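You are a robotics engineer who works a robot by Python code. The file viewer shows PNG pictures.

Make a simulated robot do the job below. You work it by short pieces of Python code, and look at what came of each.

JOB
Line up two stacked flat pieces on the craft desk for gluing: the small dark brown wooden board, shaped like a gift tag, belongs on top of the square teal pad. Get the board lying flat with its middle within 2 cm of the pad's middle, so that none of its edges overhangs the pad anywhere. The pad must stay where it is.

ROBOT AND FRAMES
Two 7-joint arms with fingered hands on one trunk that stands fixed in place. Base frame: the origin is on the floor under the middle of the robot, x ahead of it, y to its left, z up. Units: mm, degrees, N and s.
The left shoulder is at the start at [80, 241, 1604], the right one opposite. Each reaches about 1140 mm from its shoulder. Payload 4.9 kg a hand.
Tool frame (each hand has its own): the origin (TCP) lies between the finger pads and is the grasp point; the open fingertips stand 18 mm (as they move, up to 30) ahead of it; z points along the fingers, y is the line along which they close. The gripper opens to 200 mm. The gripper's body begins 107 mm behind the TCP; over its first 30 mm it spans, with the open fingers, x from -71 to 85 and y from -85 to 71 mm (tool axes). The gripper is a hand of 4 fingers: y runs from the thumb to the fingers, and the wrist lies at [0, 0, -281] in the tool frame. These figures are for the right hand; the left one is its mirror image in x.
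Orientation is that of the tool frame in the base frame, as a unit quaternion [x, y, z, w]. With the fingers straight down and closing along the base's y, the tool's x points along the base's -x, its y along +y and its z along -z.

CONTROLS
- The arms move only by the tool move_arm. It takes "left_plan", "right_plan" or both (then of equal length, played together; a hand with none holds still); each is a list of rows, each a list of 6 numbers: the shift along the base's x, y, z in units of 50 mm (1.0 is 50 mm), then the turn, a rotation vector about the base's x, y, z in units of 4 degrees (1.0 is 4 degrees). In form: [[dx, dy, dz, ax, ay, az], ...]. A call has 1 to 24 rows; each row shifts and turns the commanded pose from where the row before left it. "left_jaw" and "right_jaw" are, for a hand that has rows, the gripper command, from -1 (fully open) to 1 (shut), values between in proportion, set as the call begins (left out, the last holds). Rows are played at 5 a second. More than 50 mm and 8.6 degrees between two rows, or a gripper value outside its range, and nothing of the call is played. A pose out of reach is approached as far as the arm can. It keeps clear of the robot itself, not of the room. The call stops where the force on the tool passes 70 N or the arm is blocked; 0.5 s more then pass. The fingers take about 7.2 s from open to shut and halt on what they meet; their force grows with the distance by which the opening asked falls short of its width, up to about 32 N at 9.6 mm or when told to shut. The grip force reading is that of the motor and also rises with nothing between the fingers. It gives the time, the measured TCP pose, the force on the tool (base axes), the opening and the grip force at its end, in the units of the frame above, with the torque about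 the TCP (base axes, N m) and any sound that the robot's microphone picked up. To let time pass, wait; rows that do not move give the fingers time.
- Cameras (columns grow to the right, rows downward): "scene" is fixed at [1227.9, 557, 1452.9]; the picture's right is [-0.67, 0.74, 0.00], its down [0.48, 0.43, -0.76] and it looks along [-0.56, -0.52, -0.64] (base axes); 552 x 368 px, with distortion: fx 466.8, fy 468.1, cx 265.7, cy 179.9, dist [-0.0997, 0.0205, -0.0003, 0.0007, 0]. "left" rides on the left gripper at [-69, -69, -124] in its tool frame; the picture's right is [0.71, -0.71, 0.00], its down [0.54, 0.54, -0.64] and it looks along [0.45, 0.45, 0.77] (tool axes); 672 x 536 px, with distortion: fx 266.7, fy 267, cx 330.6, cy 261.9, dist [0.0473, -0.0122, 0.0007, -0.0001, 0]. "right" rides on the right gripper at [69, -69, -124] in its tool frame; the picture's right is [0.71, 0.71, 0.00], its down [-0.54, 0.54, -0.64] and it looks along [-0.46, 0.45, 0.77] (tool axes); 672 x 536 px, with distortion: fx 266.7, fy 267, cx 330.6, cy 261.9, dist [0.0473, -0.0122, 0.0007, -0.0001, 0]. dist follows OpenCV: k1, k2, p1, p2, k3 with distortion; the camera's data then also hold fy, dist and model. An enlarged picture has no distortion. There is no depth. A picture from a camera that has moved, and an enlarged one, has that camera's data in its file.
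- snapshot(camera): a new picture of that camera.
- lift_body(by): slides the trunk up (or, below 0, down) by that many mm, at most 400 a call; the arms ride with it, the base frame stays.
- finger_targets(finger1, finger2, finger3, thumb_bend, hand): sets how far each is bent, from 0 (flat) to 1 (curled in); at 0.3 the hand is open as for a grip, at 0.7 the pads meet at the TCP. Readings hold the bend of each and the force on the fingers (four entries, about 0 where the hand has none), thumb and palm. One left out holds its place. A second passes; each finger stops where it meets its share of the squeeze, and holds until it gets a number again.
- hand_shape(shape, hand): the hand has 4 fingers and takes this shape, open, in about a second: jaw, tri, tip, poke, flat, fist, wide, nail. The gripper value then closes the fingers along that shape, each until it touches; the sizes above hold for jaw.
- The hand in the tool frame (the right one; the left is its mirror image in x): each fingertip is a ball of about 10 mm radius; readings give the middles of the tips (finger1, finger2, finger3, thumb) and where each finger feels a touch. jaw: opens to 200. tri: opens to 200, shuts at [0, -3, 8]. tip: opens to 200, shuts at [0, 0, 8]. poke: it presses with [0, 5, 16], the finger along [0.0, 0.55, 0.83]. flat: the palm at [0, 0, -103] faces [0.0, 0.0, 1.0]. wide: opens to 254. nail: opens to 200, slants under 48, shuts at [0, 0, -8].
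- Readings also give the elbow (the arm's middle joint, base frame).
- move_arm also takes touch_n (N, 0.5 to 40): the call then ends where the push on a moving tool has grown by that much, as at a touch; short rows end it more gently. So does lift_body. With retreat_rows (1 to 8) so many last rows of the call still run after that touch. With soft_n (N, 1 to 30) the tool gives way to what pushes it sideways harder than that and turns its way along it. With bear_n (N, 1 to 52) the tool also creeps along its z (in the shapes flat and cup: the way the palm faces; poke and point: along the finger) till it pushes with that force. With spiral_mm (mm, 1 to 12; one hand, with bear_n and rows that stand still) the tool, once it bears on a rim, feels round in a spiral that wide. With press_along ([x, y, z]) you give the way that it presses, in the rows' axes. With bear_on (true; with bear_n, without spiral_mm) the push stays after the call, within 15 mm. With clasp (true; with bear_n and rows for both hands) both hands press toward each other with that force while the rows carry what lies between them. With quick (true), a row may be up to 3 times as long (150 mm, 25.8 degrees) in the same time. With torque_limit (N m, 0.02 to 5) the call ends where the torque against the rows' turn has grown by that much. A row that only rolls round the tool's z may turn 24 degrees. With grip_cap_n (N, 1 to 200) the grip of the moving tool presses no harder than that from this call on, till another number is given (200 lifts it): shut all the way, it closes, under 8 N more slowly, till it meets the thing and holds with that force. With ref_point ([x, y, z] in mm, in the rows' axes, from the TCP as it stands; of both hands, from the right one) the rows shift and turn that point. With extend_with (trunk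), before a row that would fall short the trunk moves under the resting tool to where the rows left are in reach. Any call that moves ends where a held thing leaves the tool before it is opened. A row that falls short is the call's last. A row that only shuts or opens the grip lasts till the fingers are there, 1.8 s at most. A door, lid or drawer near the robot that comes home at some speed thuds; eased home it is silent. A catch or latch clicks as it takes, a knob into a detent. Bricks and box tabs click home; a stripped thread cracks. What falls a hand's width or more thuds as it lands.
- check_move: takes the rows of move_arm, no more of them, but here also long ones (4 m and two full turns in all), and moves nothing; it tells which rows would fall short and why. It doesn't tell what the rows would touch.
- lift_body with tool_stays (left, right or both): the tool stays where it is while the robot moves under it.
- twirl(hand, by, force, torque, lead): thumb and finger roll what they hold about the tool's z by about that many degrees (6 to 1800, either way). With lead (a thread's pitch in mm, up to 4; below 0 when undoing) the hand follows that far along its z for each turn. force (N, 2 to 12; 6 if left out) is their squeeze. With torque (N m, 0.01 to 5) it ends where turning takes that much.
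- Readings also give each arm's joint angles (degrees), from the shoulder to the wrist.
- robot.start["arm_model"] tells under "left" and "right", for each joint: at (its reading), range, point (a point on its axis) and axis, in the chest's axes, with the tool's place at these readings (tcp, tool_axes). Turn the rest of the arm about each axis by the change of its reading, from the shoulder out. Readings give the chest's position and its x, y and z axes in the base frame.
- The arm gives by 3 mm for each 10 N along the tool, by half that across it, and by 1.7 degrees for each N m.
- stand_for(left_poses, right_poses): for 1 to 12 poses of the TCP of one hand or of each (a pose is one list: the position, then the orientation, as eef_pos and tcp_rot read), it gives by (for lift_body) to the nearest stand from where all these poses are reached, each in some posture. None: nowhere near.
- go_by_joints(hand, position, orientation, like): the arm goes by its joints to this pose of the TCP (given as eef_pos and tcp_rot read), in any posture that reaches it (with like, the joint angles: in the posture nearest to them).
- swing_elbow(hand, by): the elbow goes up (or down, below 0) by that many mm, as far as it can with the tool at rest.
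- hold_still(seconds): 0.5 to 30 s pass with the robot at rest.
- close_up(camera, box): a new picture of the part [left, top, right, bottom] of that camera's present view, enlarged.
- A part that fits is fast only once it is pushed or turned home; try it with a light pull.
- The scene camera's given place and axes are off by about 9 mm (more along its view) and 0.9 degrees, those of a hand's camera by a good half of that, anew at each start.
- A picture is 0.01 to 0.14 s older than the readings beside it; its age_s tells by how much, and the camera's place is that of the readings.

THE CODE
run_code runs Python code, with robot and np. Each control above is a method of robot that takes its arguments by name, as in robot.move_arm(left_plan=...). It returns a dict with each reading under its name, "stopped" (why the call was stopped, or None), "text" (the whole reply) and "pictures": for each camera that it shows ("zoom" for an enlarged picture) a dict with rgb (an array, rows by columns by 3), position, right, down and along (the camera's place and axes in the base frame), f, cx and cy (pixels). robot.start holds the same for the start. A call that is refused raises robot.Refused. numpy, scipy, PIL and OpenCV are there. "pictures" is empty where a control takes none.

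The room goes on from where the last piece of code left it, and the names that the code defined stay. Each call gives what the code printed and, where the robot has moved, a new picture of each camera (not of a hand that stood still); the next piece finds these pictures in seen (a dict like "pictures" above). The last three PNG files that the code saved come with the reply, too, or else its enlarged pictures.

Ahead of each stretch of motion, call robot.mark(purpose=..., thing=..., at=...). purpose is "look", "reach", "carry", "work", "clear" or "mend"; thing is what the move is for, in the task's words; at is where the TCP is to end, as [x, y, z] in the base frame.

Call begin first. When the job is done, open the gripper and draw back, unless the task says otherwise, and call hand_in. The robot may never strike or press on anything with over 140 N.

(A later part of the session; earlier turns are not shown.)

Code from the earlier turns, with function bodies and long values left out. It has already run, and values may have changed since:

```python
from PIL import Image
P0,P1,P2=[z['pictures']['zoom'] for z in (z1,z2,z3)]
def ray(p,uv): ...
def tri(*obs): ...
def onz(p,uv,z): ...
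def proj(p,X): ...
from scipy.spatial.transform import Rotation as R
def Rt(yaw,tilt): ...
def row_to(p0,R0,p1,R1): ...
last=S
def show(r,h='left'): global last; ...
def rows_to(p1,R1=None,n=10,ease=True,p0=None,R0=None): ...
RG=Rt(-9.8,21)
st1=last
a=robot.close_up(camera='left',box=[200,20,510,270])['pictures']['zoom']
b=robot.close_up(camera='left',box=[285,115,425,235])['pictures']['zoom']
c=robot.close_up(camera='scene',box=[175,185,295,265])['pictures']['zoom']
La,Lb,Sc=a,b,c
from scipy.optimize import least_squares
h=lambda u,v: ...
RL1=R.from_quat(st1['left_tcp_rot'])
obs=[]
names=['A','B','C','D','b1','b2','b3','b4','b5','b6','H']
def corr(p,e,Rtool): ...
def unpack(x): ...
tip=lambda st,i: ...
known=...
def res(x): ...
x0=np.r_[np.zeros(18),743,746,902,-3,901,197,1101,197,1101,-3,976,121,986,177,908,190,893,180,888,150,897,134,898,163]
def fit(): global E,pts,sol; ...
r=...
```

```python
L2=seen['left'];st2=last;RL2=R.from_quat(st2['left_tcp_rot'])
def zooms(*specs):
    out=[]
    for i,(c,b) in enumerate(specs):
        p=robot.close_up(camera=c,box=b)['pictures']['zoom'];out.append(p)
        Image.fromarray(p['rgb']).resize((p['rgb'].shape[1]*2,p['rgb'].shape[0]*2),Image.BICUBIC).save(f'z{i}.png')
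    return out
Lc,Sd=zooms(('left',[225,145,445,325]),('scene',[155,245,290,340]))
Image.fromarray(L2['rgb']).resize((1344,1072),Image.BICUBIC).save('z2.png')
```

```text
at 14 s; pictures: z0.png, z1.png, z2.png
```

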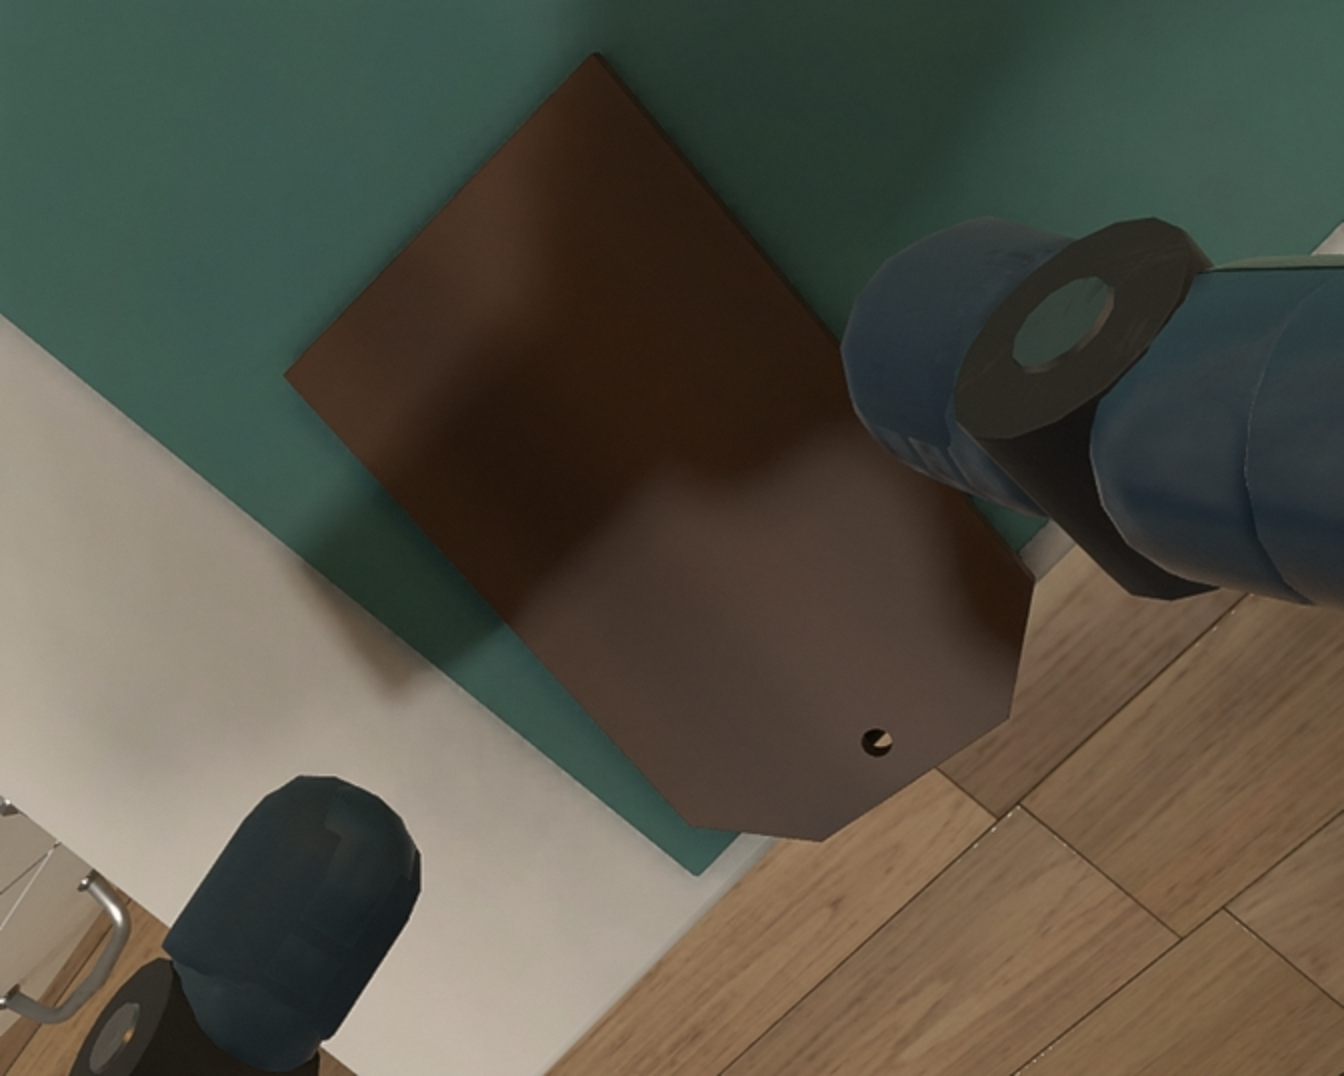

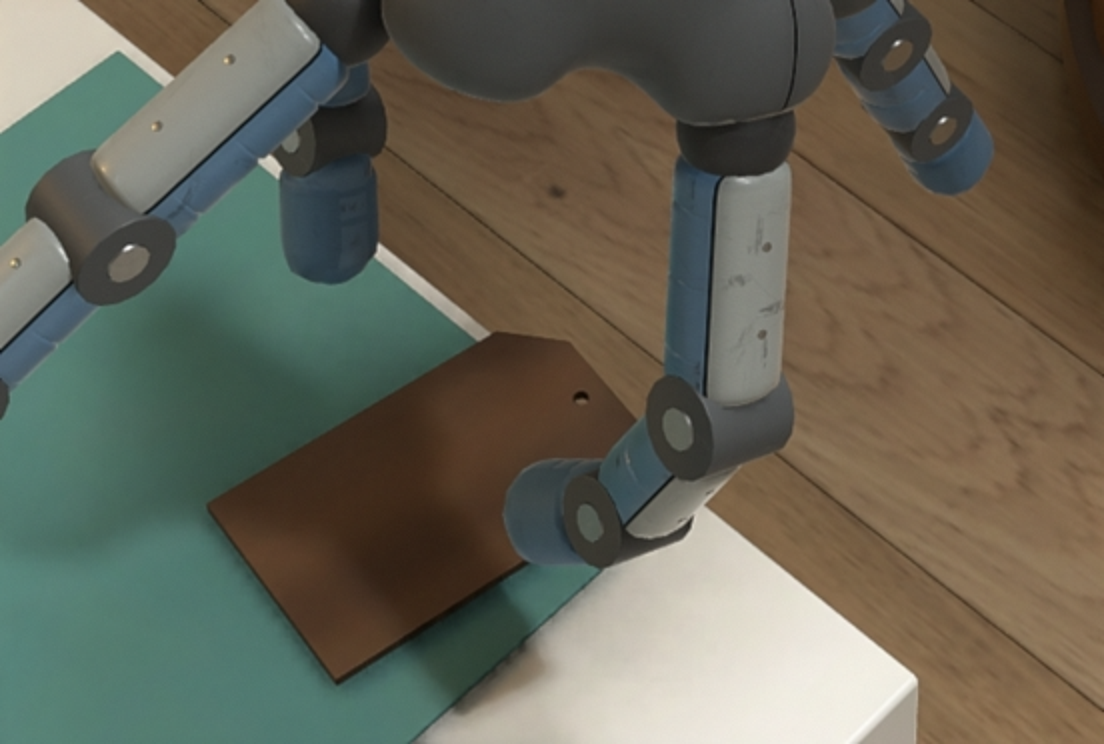

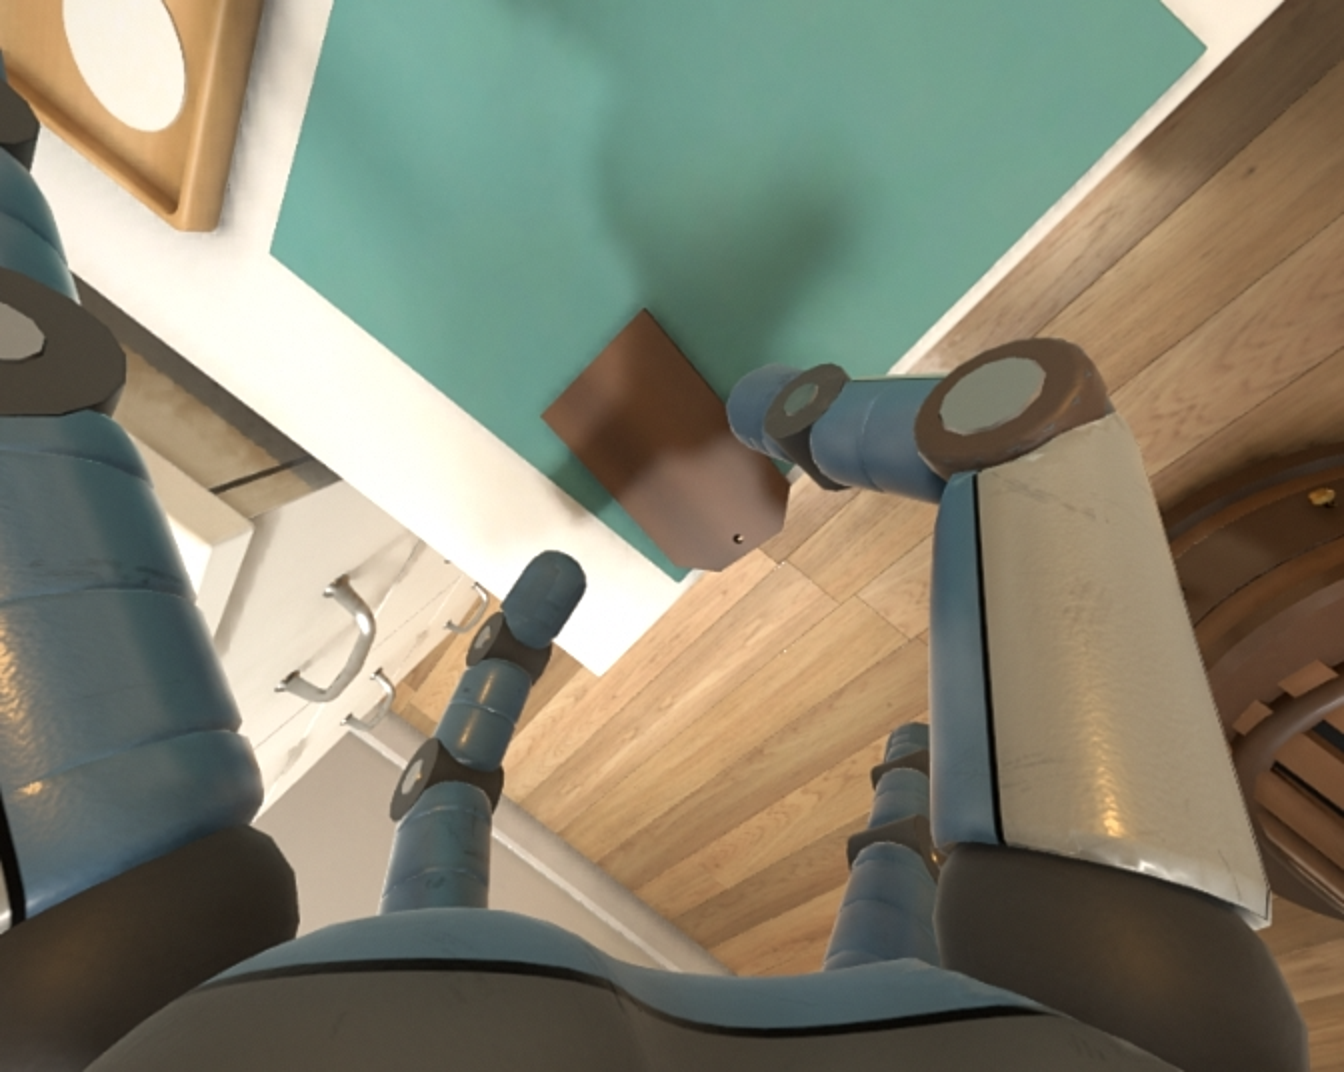

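```python
for n,uv in dict(b1=(592,54),b2=(284,375),b3=(690,826),b4=(822,842),b5=(1009,716),b6=(1032,580),H=(877,742),B=(697,877)).items(): obs.append(('l',Lc,RL2,n,h(*uv)))
for n,uv in dict(A=(1207,46),C=(270,253)).items(): obs.append(('l',L2,RL2,n,h(*uv)))
known+=[('s',Sd,None,tip(st2,3),h(329,236),5),('s',Sd,None,tip(st2,1),h(555,513),5),('s',Sd,None,tip(st2,2),h(949,153),5),
        ('l',Lc,RL2,tip(st2,1),h(330,866),8),('l',Lc,RL2,tip(st2,3),h(948,348),10)]
fit()
for c,p,Rr,X,uv,s in known: print(c,proj(corr(p,E[c],Rr),X)-uv)
ax=(pts['b1']+pts['b2']-pts['b3']-pts['b6']);ax/=np.linalg.norm(ax)
bc=(pts['b1']+pts['b2']+pts['b4']+pts['b5'])/4;pc=sum(pts[k] for k in 'ABCD')/4
print('yaw',np.degrees(np.arctan2(ax[1],ax[0])),'board',bc,'pad',pc,'tips',tip(st2,1),tip(st2,3),(tip(st2,1)+tip(st2,3))/2)
```

```text
cost 22.145272332877266 110 sd [1.3 1.3] [0.8 0.9]
{'s': array([-10.94,  -9.44,  -5.97,   0.31,   0.52,  -0.5 ]), 'r': array([-0.7 , -0.8 ,  6.27,  0.1 ,  0.04,  0.3 ]), 'l': array([ 1.42, -1.83,  2.87,  0.48, -0.39,  0.08])}
A [890.8  -0.  752.4]
B [891.4 199.  752.4]
C [1090.5  198.5  752.4]
D [1090.3   -0.8  752.4]
b1 [964.  123.4 755.6]
b2 [973.7 178.  755.6]
b3 [897.3 191.6 755.6]
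b4 [883.4 181.  755.6]
b5 [878.2 151.5 755.6]
b6 [887.9 136.8 755.6]
H [887.6 165.1 755.6]
sides [np.float64(199.1), np.float64(199.2), np.float64(199.3), np.float64(199.5), np.float64(55.5), np.float64(55.6)]
s [2.3 3. ]
s [-2.7 -8. ]
s [-4.3  0.9]
s [2.2 5. ]
s [-0.6 -3.7]
s [-2.5  2.5]
l [1.9 3.1]
l [5.3 4.9]
yaw -10.080951622890064 board [924.8 158.5 755.6] pad [990.7  99.2 752.4] tips [929.2 202.2 795.2] [914.7 114.9 794.3] [921.9 158.6 794.8]
at 14 s; pictures: none, as the robot has not moved
```

```python
robot.mark(purpose='reach',thing='dark brown wooden board',at=[921.5,157,769])
rows=rows_to([921.7,157,777],None,n=6)+[[0,0,-1/50,0,0,0]]*14
r=robot.move_arm(left_plan=rows,left_jaw=0.35,touch_n=2.0);show(r);print(r['text'][-400:])
Le,Se=zooms(('left',[225,165,445,345]),('scene',[160,265,270,345]))
```

```text
stopped: stopped in row 19 (left hand): the force on the tool changed by as much as was asked; the commanded pose now lies on the row's line, as far along as the tool got t 18.2
  eef_pos [922.0, 156.3, 767.9]
  tcp_rot [0.084, 0.98, -0.018, 0.182]
  ft_force [0.2, -0.2, 0.5]
  moment [-0.01, -0.02, -0.01]
  opening 64.8
  grasp_force 0.2
  bend [0.0, 0.58, 0.0, 0.54]
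  finger forces [0.1, 0.1, 0.0, 0.0, 0.7, 0.0]
  fingertips [[-143.0, -0.2, -9.8], [0.3, 41.2, 3.1], [140.7, 0.6, -7.2], [-0.4, -42.3, 3.2]]
  joint angles [-5.5, 44.6, 0.7, 67.6, 1.5, -91.1, 85.4]
  chest [5.9, -0.5, 1204.4]
  + left_touch [None, None, None, [6.8, -42.9, 15.6]]
  + left joints allow a turn about the tool's z of [290.0, -120.0]
  + stopped in row 19 (left hand) the force on the tool changed by as much as was asked; the commanded pose now lies on the row's line, as far along as the tool got
 761.0]
left joints allow a turn about the tool's z of: [290.0, -120.0]
trunk travel left (down, up): [-223.0, 617.0]
chest position: [5.9, -0.5, 1204.4]
chest axes: [[1.0, 0.0001, -0.0043], [-0.0001, 1.0, 0.0002], [0.0043, -0.0002, 1.0]]
stopped in row 19 (left hand): the force on the tool changed by as much as was asked; the commanded pose now lies on the row's line, as far along as the tool got
at 18 s; pictures: scene, left, z0.png, z1.png
```

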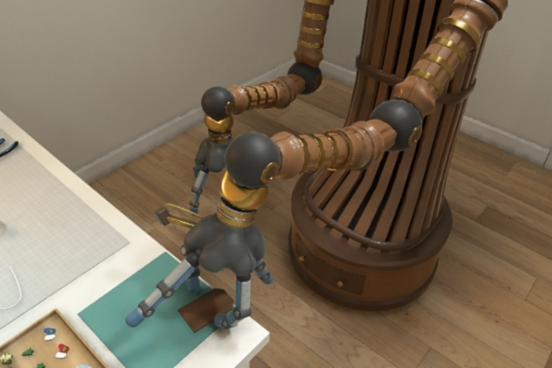

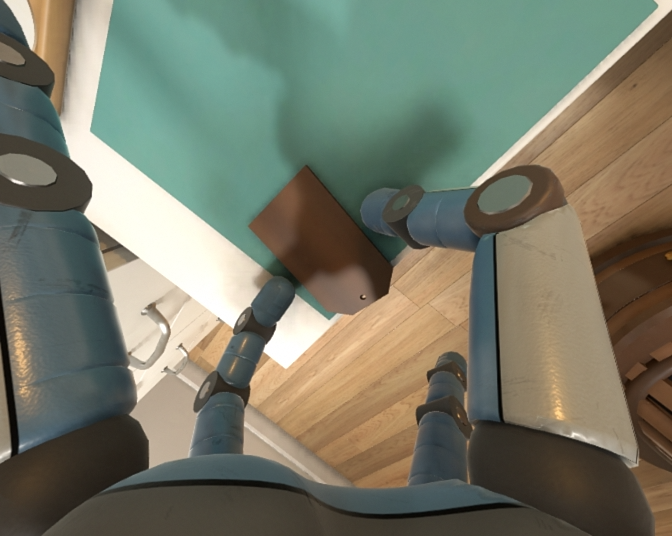

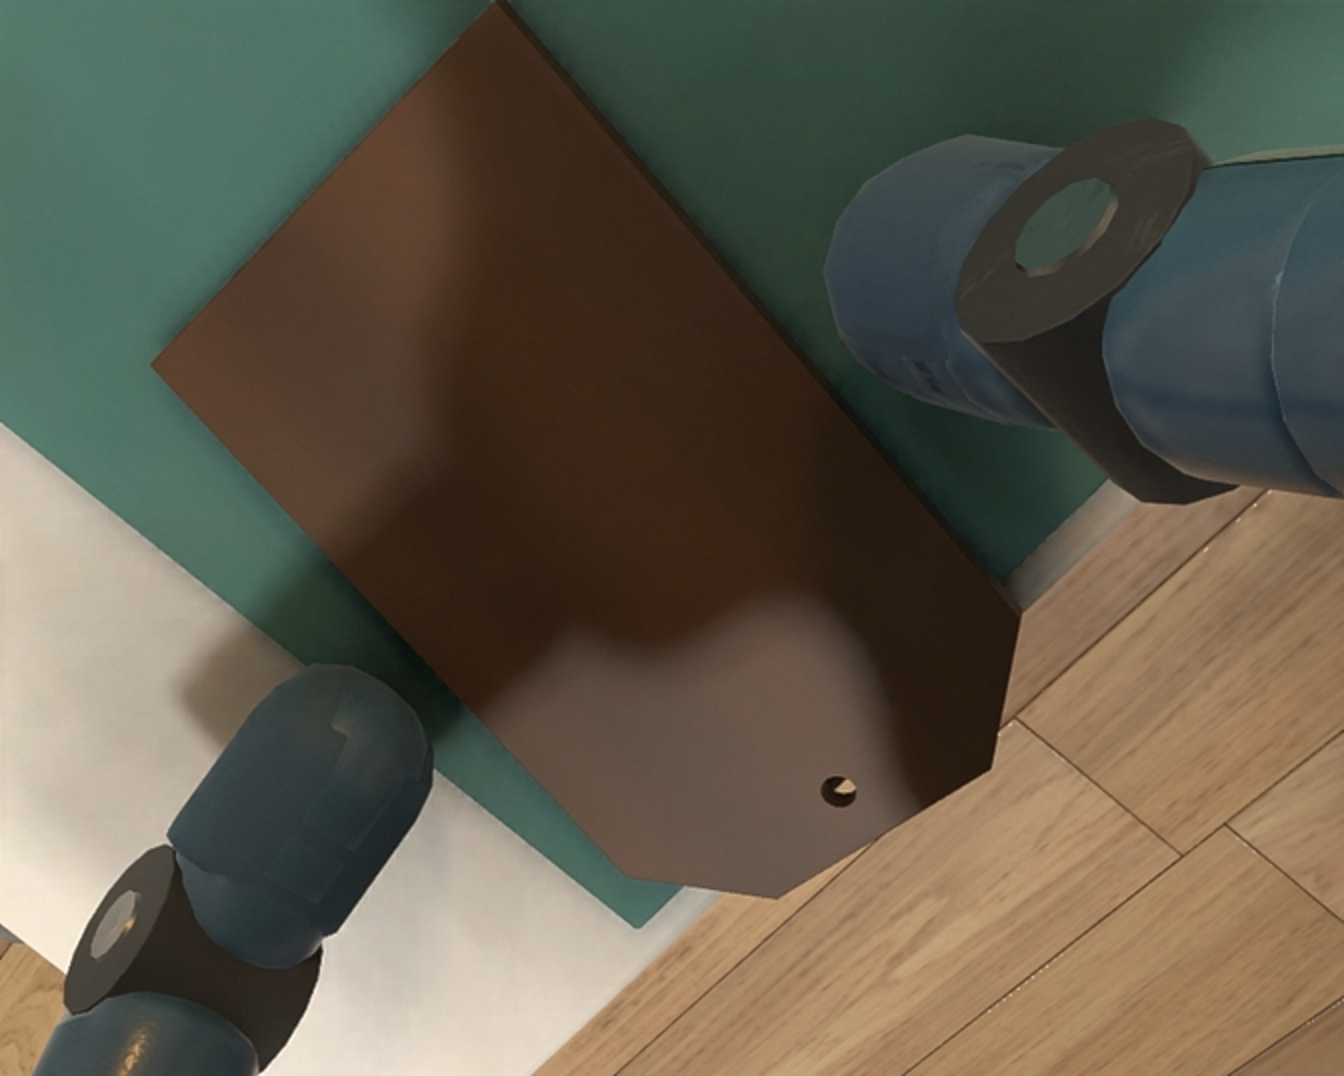

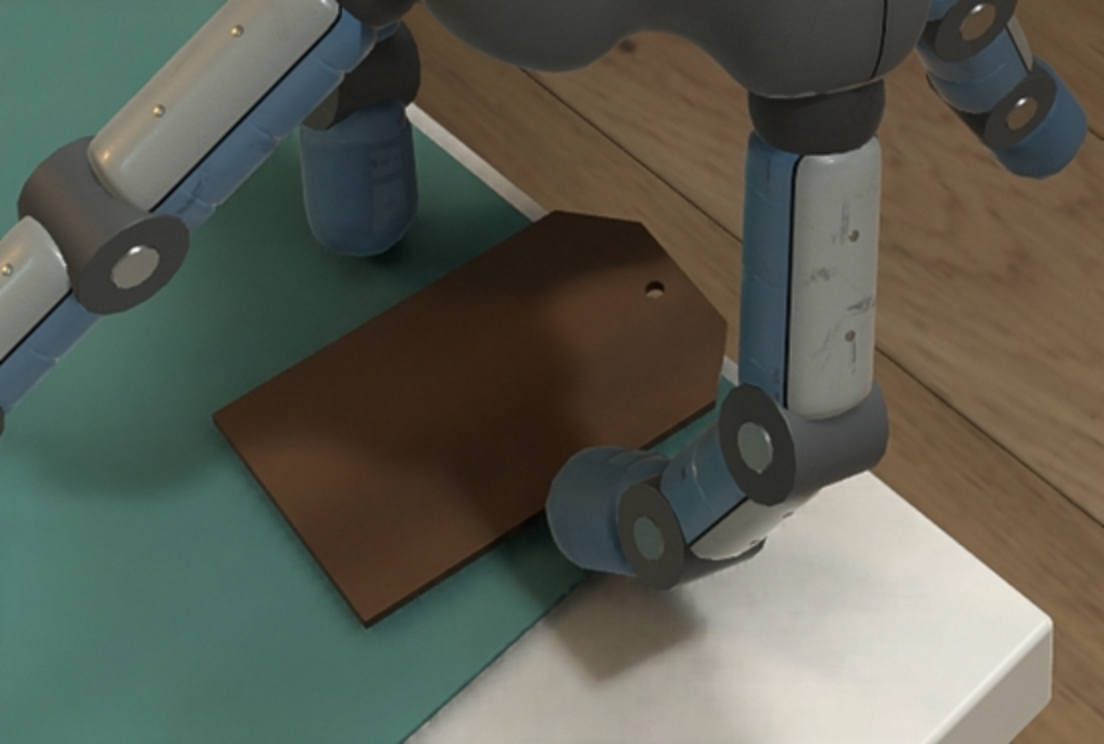

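```python
st3=last;RL3=R.from_quat(st3['left_tcp_rot']);T3=np.array(st3['left_eef_pos'])
zt=(T3+RL3.apply(st3['left_touch'][3]));print(zt)
for n,uv in dict(b2=(151,365),b3=(625,875),b4=(778,899),b5=(991,769),b6=(1019,616),H=(839,791),B=(637,929)).items(): obs.append(('l',Le,RL3,n,h(*uv)))
res0=res
def res(x): return np.r_[res0(x),(x[18]-zt[2])/0.4]
fit()
for n in ('b1','b2','b3','b6','B','C'): print(n,RL3.inv().apply(pts[n]-T3), RL3.inv().apply(onz(corr(Le,E['l'],RL3),[o[4] for o in obs if o[1] is Le and o[3]==n][0],pts[n][2])-T3) if n not in('b1','C') else '')
```

```text
[913.9 114.1 751.1]
cost 107.13651481282672 125 sd [0.4 0.5] [0.8 0.9]
{'s': array([-9.18, -7.21, -3.63,  0.32,  0.59, -0.45]), 'r': array([-3.23, -3.63,  7.56,  0.07,  0.08,  0.34]), 'l': array([-0.24, -1.66,  2.74,  0.66, -0.04, -0.03])}
A [890.4  -1.6 751.1]
B [890.7 199.  751.1]
C [1090.5  198.1  751.1]
D [1091.1   -1.5  751.1]
b1 [964.2 123.  754.2]
b2 [973.6 177.8 754.2]
b3 [896.9 191.6 754.2]
b4 [882.7 180.9 754.2]
b5 [877.4 151.4 754.2]
b6 [887.2 136.5 754.2]
H [886.9 165.1 754.2]
sides [np.float64(200.5), np.float64(199.8), np.float64(199.7), np.float64(200.7), np.float64(55.6), np.float64(55.9)]
b1 [-39.2 -25.5  29.9] 
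b2 [-39.1  30.1  29.6] [-38.7  29.7  29.5]
b3 [33.6 30.5  1.6] [33.7 30.1  1.6]
b6 [ 33.8 -25.4   1.8] [ 34.1 -25.7   1.7]
B [41.6 36.8  1.8] [41.8 36.2  1.7]
C [-142.4   70.1   72.5]
at 18 s; pictures: none, as the robot has not moved
```

```python
robot.mark(purpose='reach',thing='dark brown wooden board',at=[926.5,160,758])
rows=[list(RL3.apply([0,y,z])/50)+[0,0,0] for y,z in((1.5,1.5),(1.8,2.2),(1.2,2.2),(0,2.0))]+[[0.15/50,0,-0.8/50,0,0,0]]*8
r=robot.move_arm(left_plan=rows,left_jaw=0.5,touch_n=2.0);show(r)
def touches(r):
    for i,t in enumerate(r.get('left_touch') or []):
        if t: print('touch',i,np.array(r['left_eef_pos'])+R.from_quat(r['left_tcp_rot']).apply(t))
touches(r)
Lf,Sf=zooms(('left',[225,165,445,345]),('scene',[160,265,270,345]))
```

```text
stopped: stopped in row 9 (left hand): the force on the tool changed by as much as was asked; the commanded pose now lies on the row's line, as far along as the tool got t 20.5
  eef_pos [925.9, 160.0, 759.8]
  tcp_rot [0.084, 0.98, -0.016, 0.181]
  ft_force [0.0, 0.1, 1.9]
  moment [0.09, 0.01, 0.0]
  opening 49.4
  grasp_force 0.0
  bend [0.0, 0.65, 0.0, 0.54]
  finger forces [0.0, 2.2, 0.0, 0.0, 0.0, 0.0]
  fingertips [[-145.3, -0.3, -12.8], [-0.8, 33.4, -6.9], [145.7, -0.4, -13.4], [0.1, -34.8, -6.5]]
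  joint angles [-5.3, 44.8, 0.8, 66.2, 1.4, -89.8, 85.0]
  chest [5.7, -0.6, 1204.4]
  + left_touch [None, [4.5, 28.0, 3.5], None, None]
  + left joints allow a turn about the tool's z of [290.0, -100.0]
  + stopped in row 9 (left hand) the force on the tool changed by as much as was asked; the commanded pose now lies on the row's line, as far along as the tool got
touch 1 [927.8 188.1 754.9]
at 20 s; pictures: scene, left, z0.png, z1.png
```

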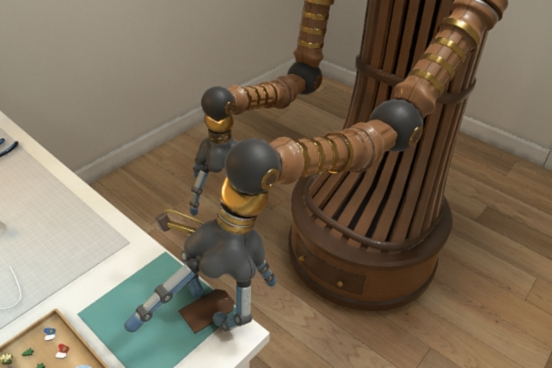

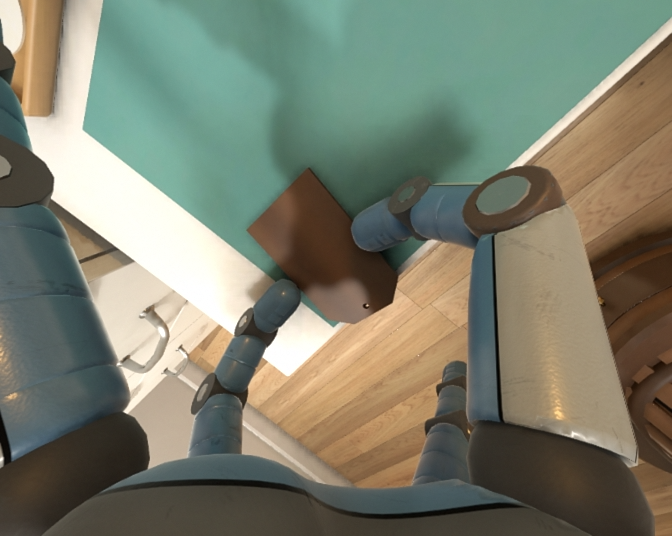

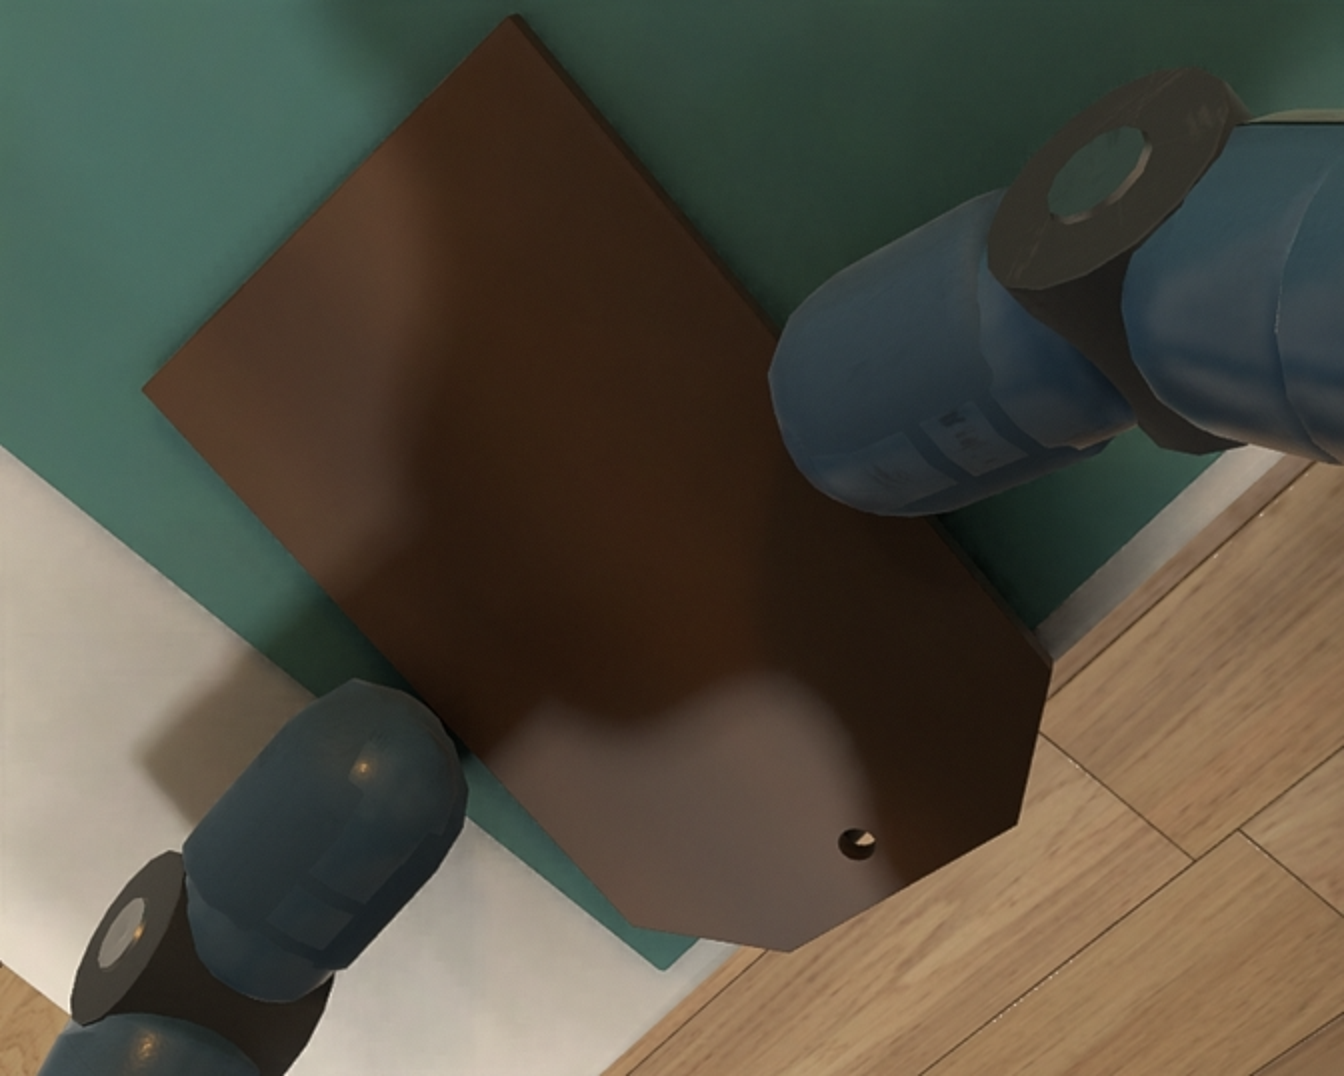

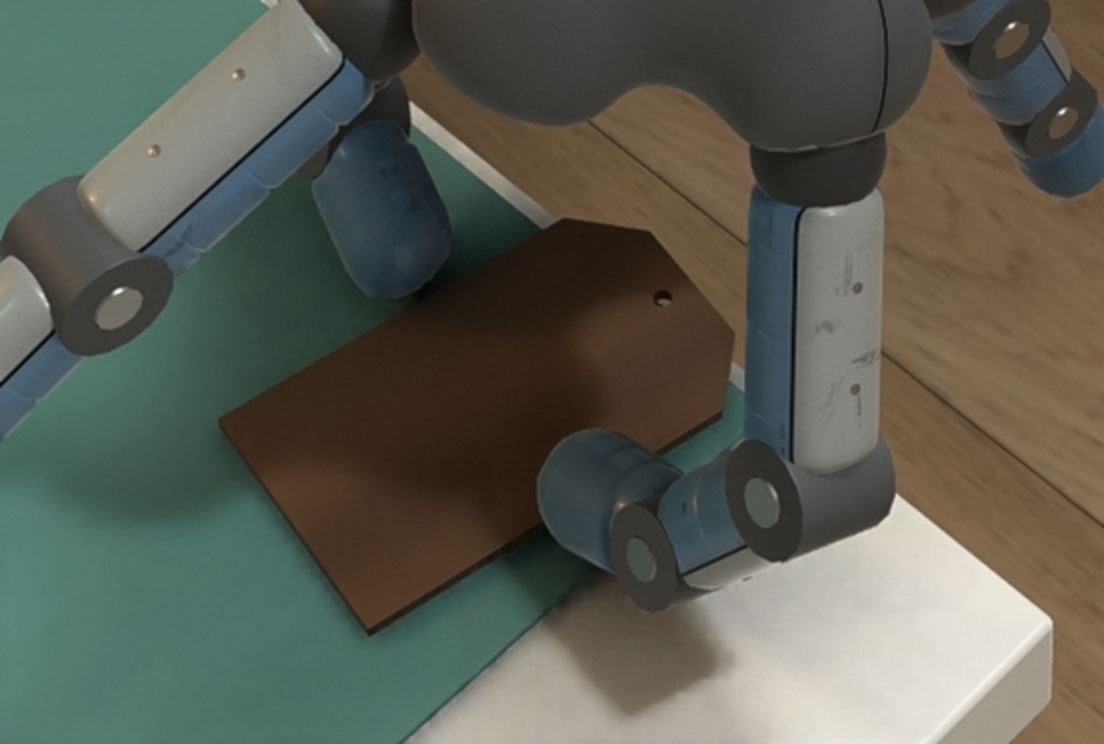

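```python
robot.mark(purpose='mend',thing='dark brown wooden board',at=[926,161,759])
rows=[[0,0.5/50,2.5/50,0,0,0],[0,0.5/50,0.3/50,0,0,0]]
r=robot.move_arm(left_plan=rows,left_jaw=0.465);show(r);touches(r)
if max(r['left_finger forces'])<0.6:
    r=robot.move_arm(left_plan=[[0,0,-0.8/50,0,0,0]]*9,touch_n=2.5);show(r);touches(r)
Lf,Sf=zooms(('left',[225,165,445,345]),('scene',[160,265,270,345]))
```

```text
stopped: None t 21.3
  eef_pos [924.9, 162.9, 761.5]
  tcp_rot [0.085, 0.98, -0.017, 0.181]
  ft_force [-0.1, 0.2, 0.1]
  moment [-0.04, 0.02, -0.02]
  opening 53.8
  grasp_force 0.1
  bend [0.0, 0.62, 0.0, 0.53]
  finger forces [0.1, 0.0, 0.0, 0.1, 0.0, 0.1]
  fingertips [[-145.3, -0.3, -12.8], [-0.2, 36.8, -3.7], [145.7, -0.4, -13.4], [-0.1, -35.9, -3.6]]
  joint angles [-5.2, 45.0, 0.8, 66.0, 1.5, -89.9, 84.9]
  chest [6.1, -0.5, 1204.4]
  + left joints allow a turn about the tool's z of [290.0, -110.0]
stopped: stopped in row 6 (left hand): the force on the tool changed by as much as was asked; the commanded pose now lies on the row's line, as far along as the tool got t 22.9
  eef_pos [925.7, 162.2, 759.5]
  tcp_rot [0.084, 0.98, -0.018, 0.181]
  ft_force [0.1, -0.3, 0.7]
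  moment [-0.02, -0.01, 0.01]
  opening 53.5
  grasp_force 0.1
  bend [0.0, 0.63, 0.0, 0.53]
  finger forces [0.0, 0.0, 0.0, 0.1, 1.1, 0.0]
  fingertips [[-145.3, -0.3, -12.8], [-0.2, 36.8, -3.7], [145.7, -0.4, -13.4], [-0.1, -35.9, -3.6]]
  joint angles [-5.2, 44.8, 0.9, 66.2, 1.5, -89.8, 84.9]
  chest [5.9, -0.5, 1204.4]
  + left_touch [None, None, None, [6.0, -33.5, 6.4]]
  + left joints allow a turn about the tool's z of [290.0, -100.0]
  + stopped in row 6 (left hand) the force on the tool changed by as much as was asked; the commanded pose now lies on the row's line, as far along as the tool got
touch 3 [916.7 129.7 751.5]
at 23 s; pictures: scene, left, z0.png, z1.png
```

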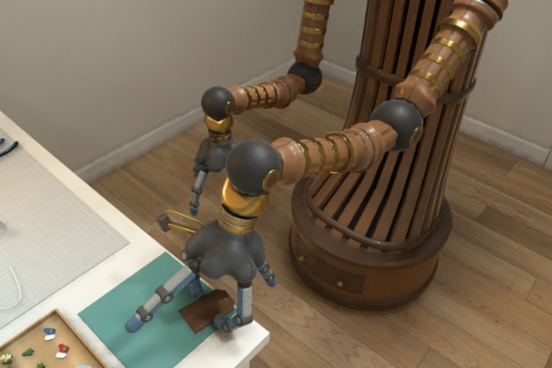

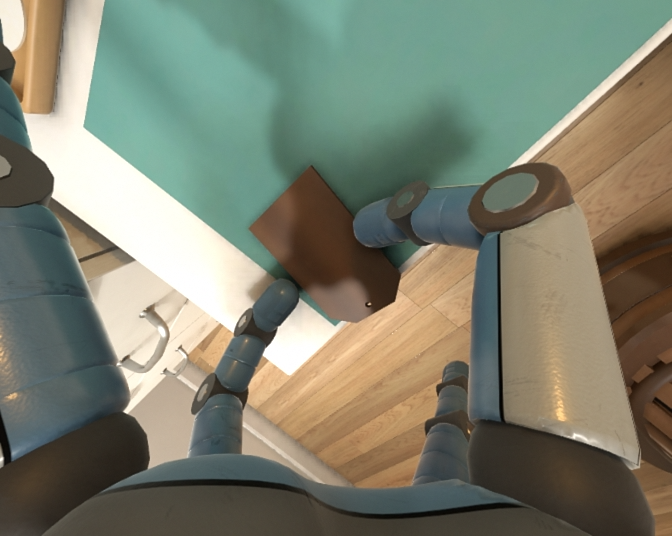

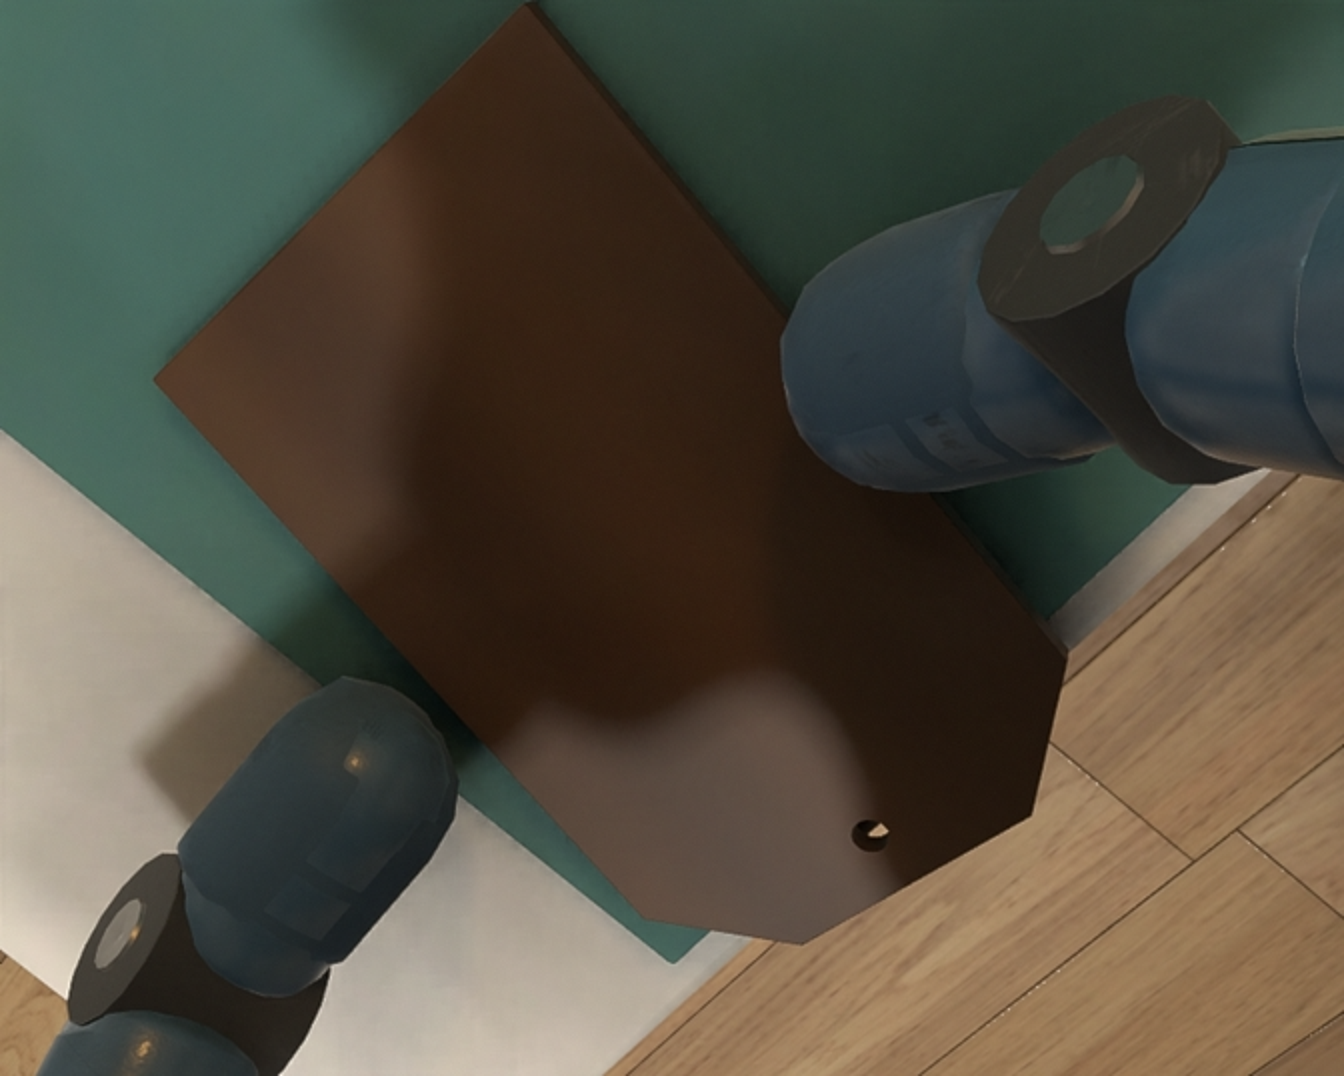

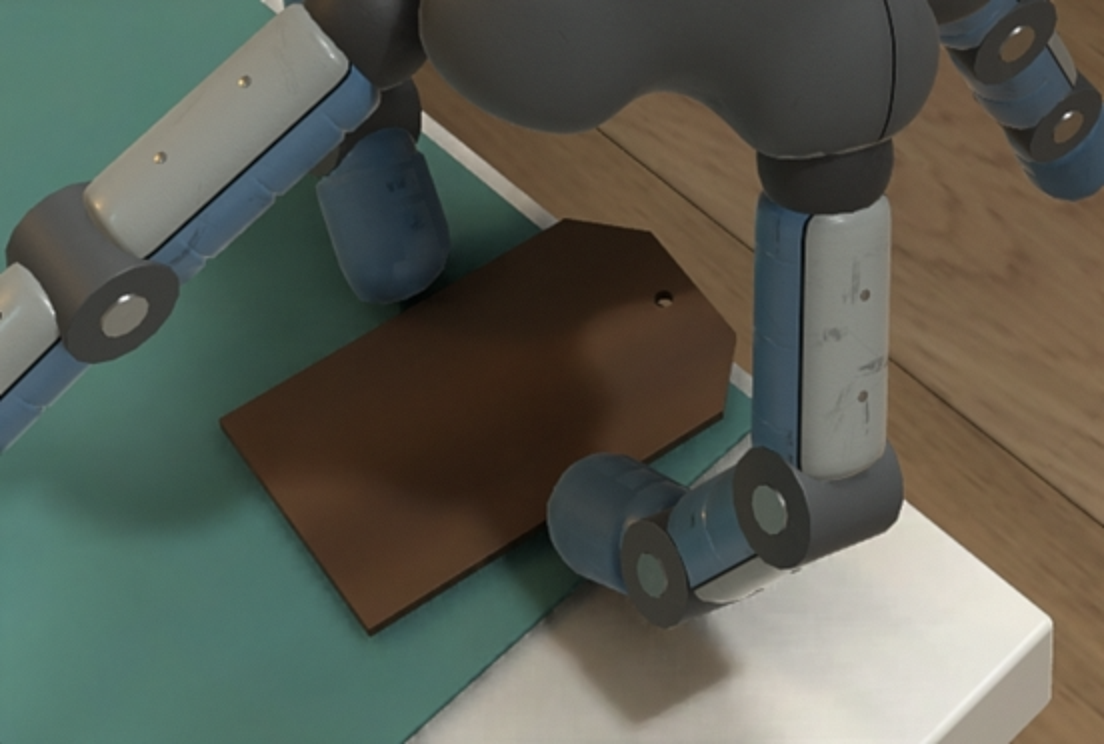

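```python
robot.mark(purpose='reach',thing='dark brown wooden board',at=[926,162,756])
Z=[0]*6
r=robot.move_arm(left_plan=[[0,0,-0.8/50,0,0,0],Z,Z],bear_n=4,press_along=[0,0,-1]);show(r);touches(r)
r=robot.move_arm(left_plan=[[0.5/50,0,-1.6/50,0,0,0],[0.4/50,0,-1.0/50,0,0,0],Z,Z,Z,Z],left_jaw=1,grip_cap_n=5,bear_n=3,press_along=[0,0,-1]);show(r);touches(r)
Lf,Sf=zooms(('left',[225,165,445,345]),('scene',[160,265,270,345]))
```

```text
stopped: None t 23.7
  eef_pos [925.9, 162.3, 759.3]
  tcp_rot [0.084, 0.98, -0.019, 0.181]
  ft_force [-0.1, -1.2, 4.0]
  moment [-0.08, 0.01, 0.03]
  opening 53.1
  grasp_force 0.1
  bend [0.0, 0.63, 0.0, 0.53]
  finger forces [0.1, 0.3, 0.1, 0.1, 3.1, 0.0]
  fingertips [[-145.3, -0.3, -12.8], [-0.3, 36.5, -3.9], [145.7, -0.4, -13.4], [-0.1, -35.9, -3.6]]
  joint angles [-5.1, 44.8, 1.0, 66.0, 1.6, -89.7, 84.8]
  chest [5.6, -0.6, 1204.4]
  + left_mean force [-0.82, -0.49, 3.69]
  + left_touch [None, None, None, [6.2, -32.5, 6.2]]
  + right_mean force [0.1, -0.15, 0.18]
  + left joints allow a turn about the tool's z of [290.0, -100.0]
touch 3 [916.8 130.8 751.5]
stopped: None t 25.3
  eef_pos [926.8, 161.3, 758.1]
  tcp_rot [0.083, 0.98, -0.018, 0.182]
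  ft_force [1.0, -0.2, 2.5]
  moment [-0.05, 0.05, 0.0]
  opening 49.5
  grasp_force 5.4
  bend [0.21, 0.65, 0.2, 0.55]
  finger forces [0.1, 4.4, 0.0, 0.0, 6.5, 0.1]
  fingertips [[-122.6, -0.8, 3.5], [0.3, 32.6, -6.9], [123.7, 0.1, 2.1], [0.1, -34.5, -7.1]]
  joint angles [-5.2, 44.9, 1.0, 65.6, 1.5, -89.3, 84.9]
  chest [5.8, -0.6, 1204.4]
  + left_mean force [-0.3, -0.64, 2.71]
  + left_touch [None, [4.5, 27.6, 2.1], None, [2.2, -27.8, 3.6]]
  + right_mean force [-0.02, 0.04, 0.07]
  + left joints allow a turn about the tool's z of [290.0, -100.0]
touch 1 [928.1 189.1 754.4]
touch 3 [921.3 134.  754.1]
at 25 s; pictures: scene, left, z0.png, z1.png
```

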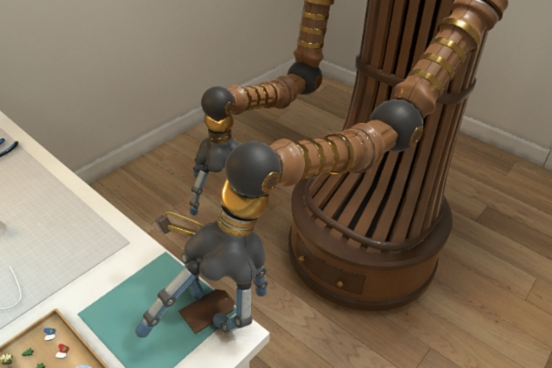

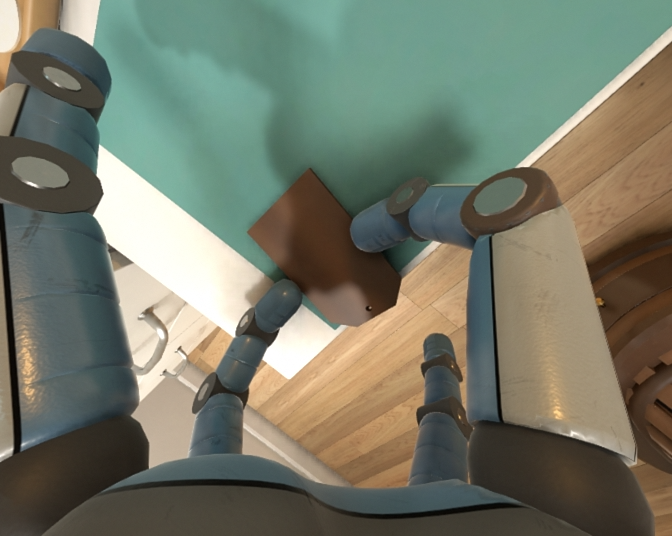

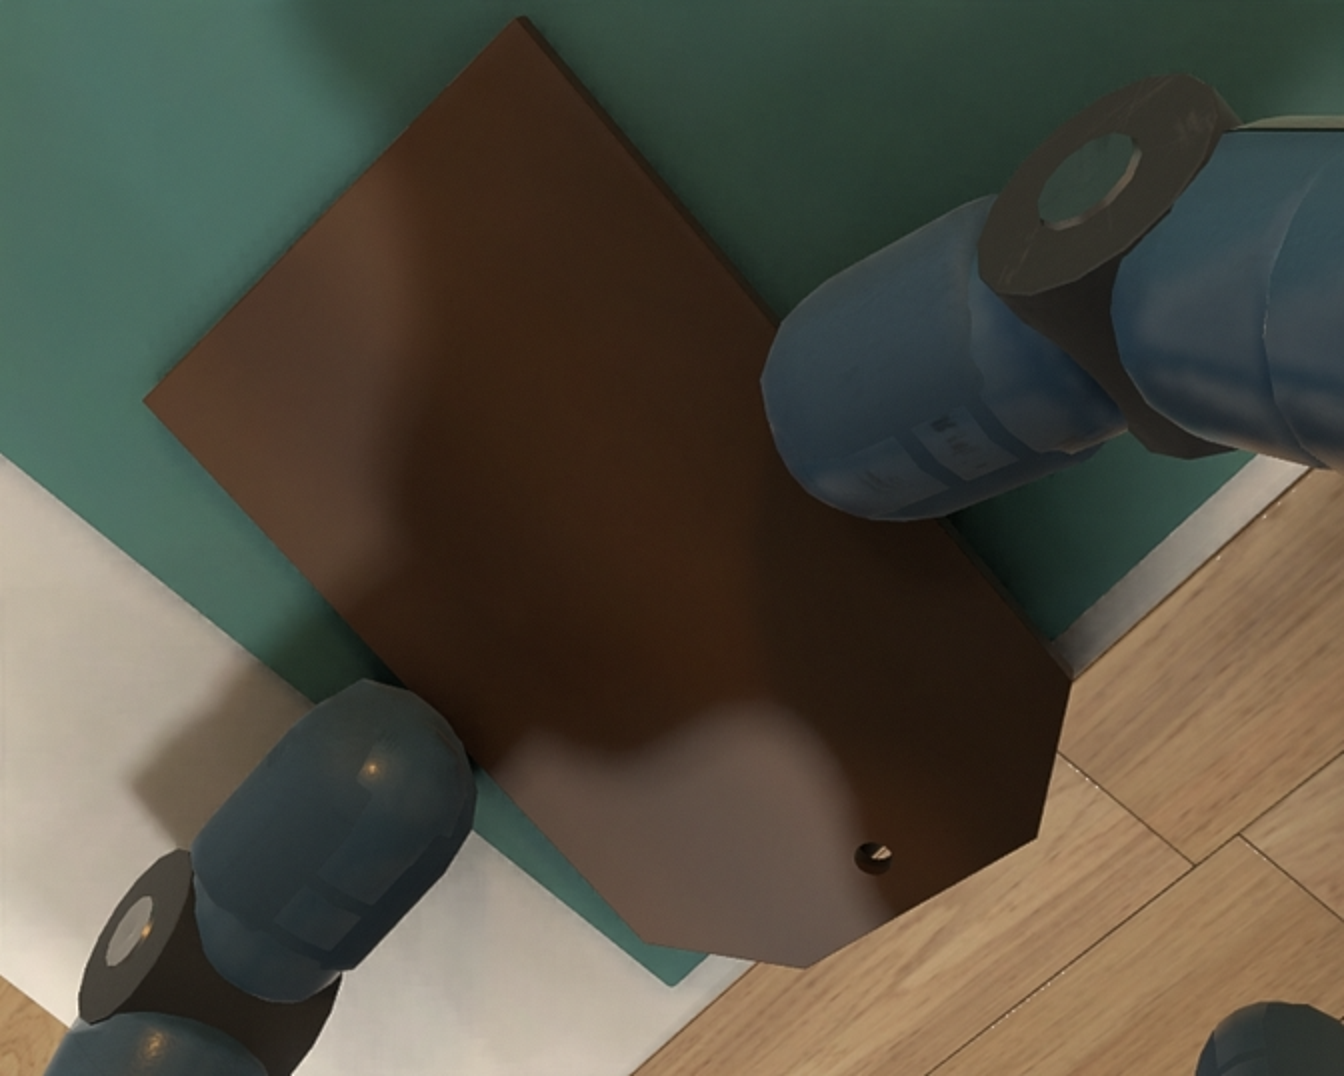

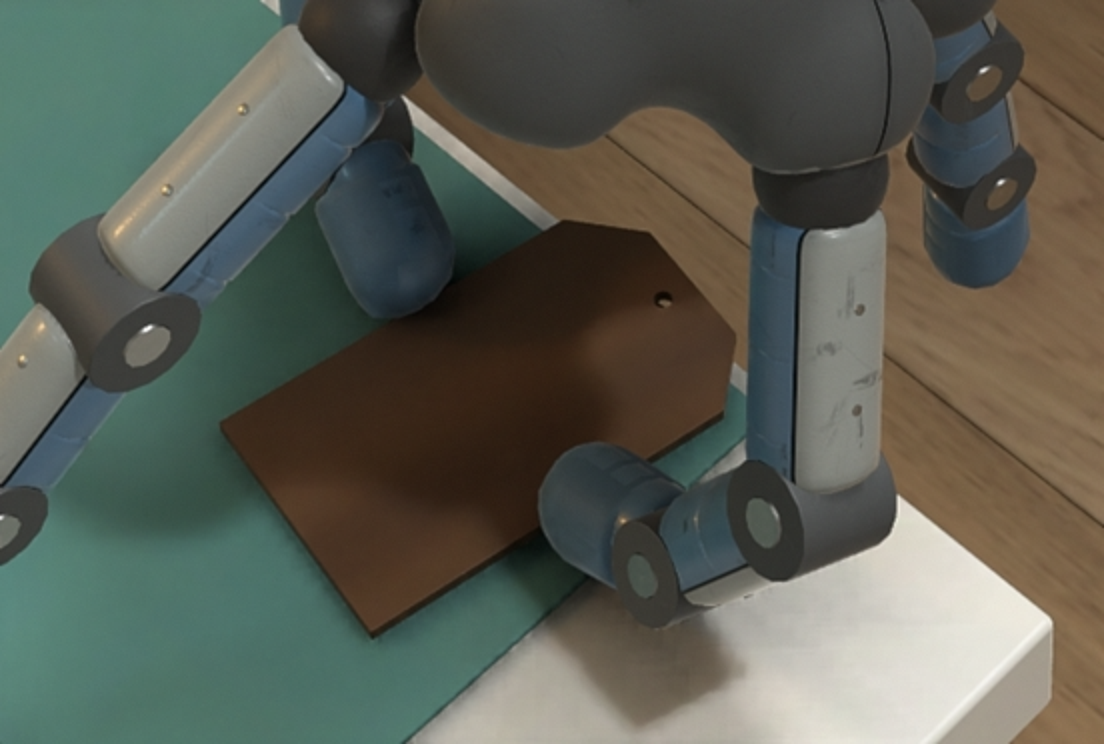

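```python
r=robot.snapshot(camera='right');print(r['text'])
print(robot.check_move(left_plan=[[66/50,-61/50,0,0,0,0]])['text'])
Rz,Sg=zooms(('right',[240,300,420,420]),('scene',[200,230,320,350]))
cl=corr(Le,E['l'],RL3)
for uv in((535,1074),(722,897),(1024,610),(1128,490)): print(onz(cl,h(*uv),748))
```

```text
taken
every row is in reach
left fingertips at the last pose, as now bent (base frame): [[1108.0, 81.0, 798.0], [997.0, 134.0, 763.0], [880.0, 121.0, 710.0], [985.0, 68.0, 763.0]]
[885.2 229.4 748. ]
[885.2 189.4 748. ]
[885.3 137.7 748. ]
[886.8 121.1 748. ]
at 25 s; pictures: scene, z0.png, z1.png
```

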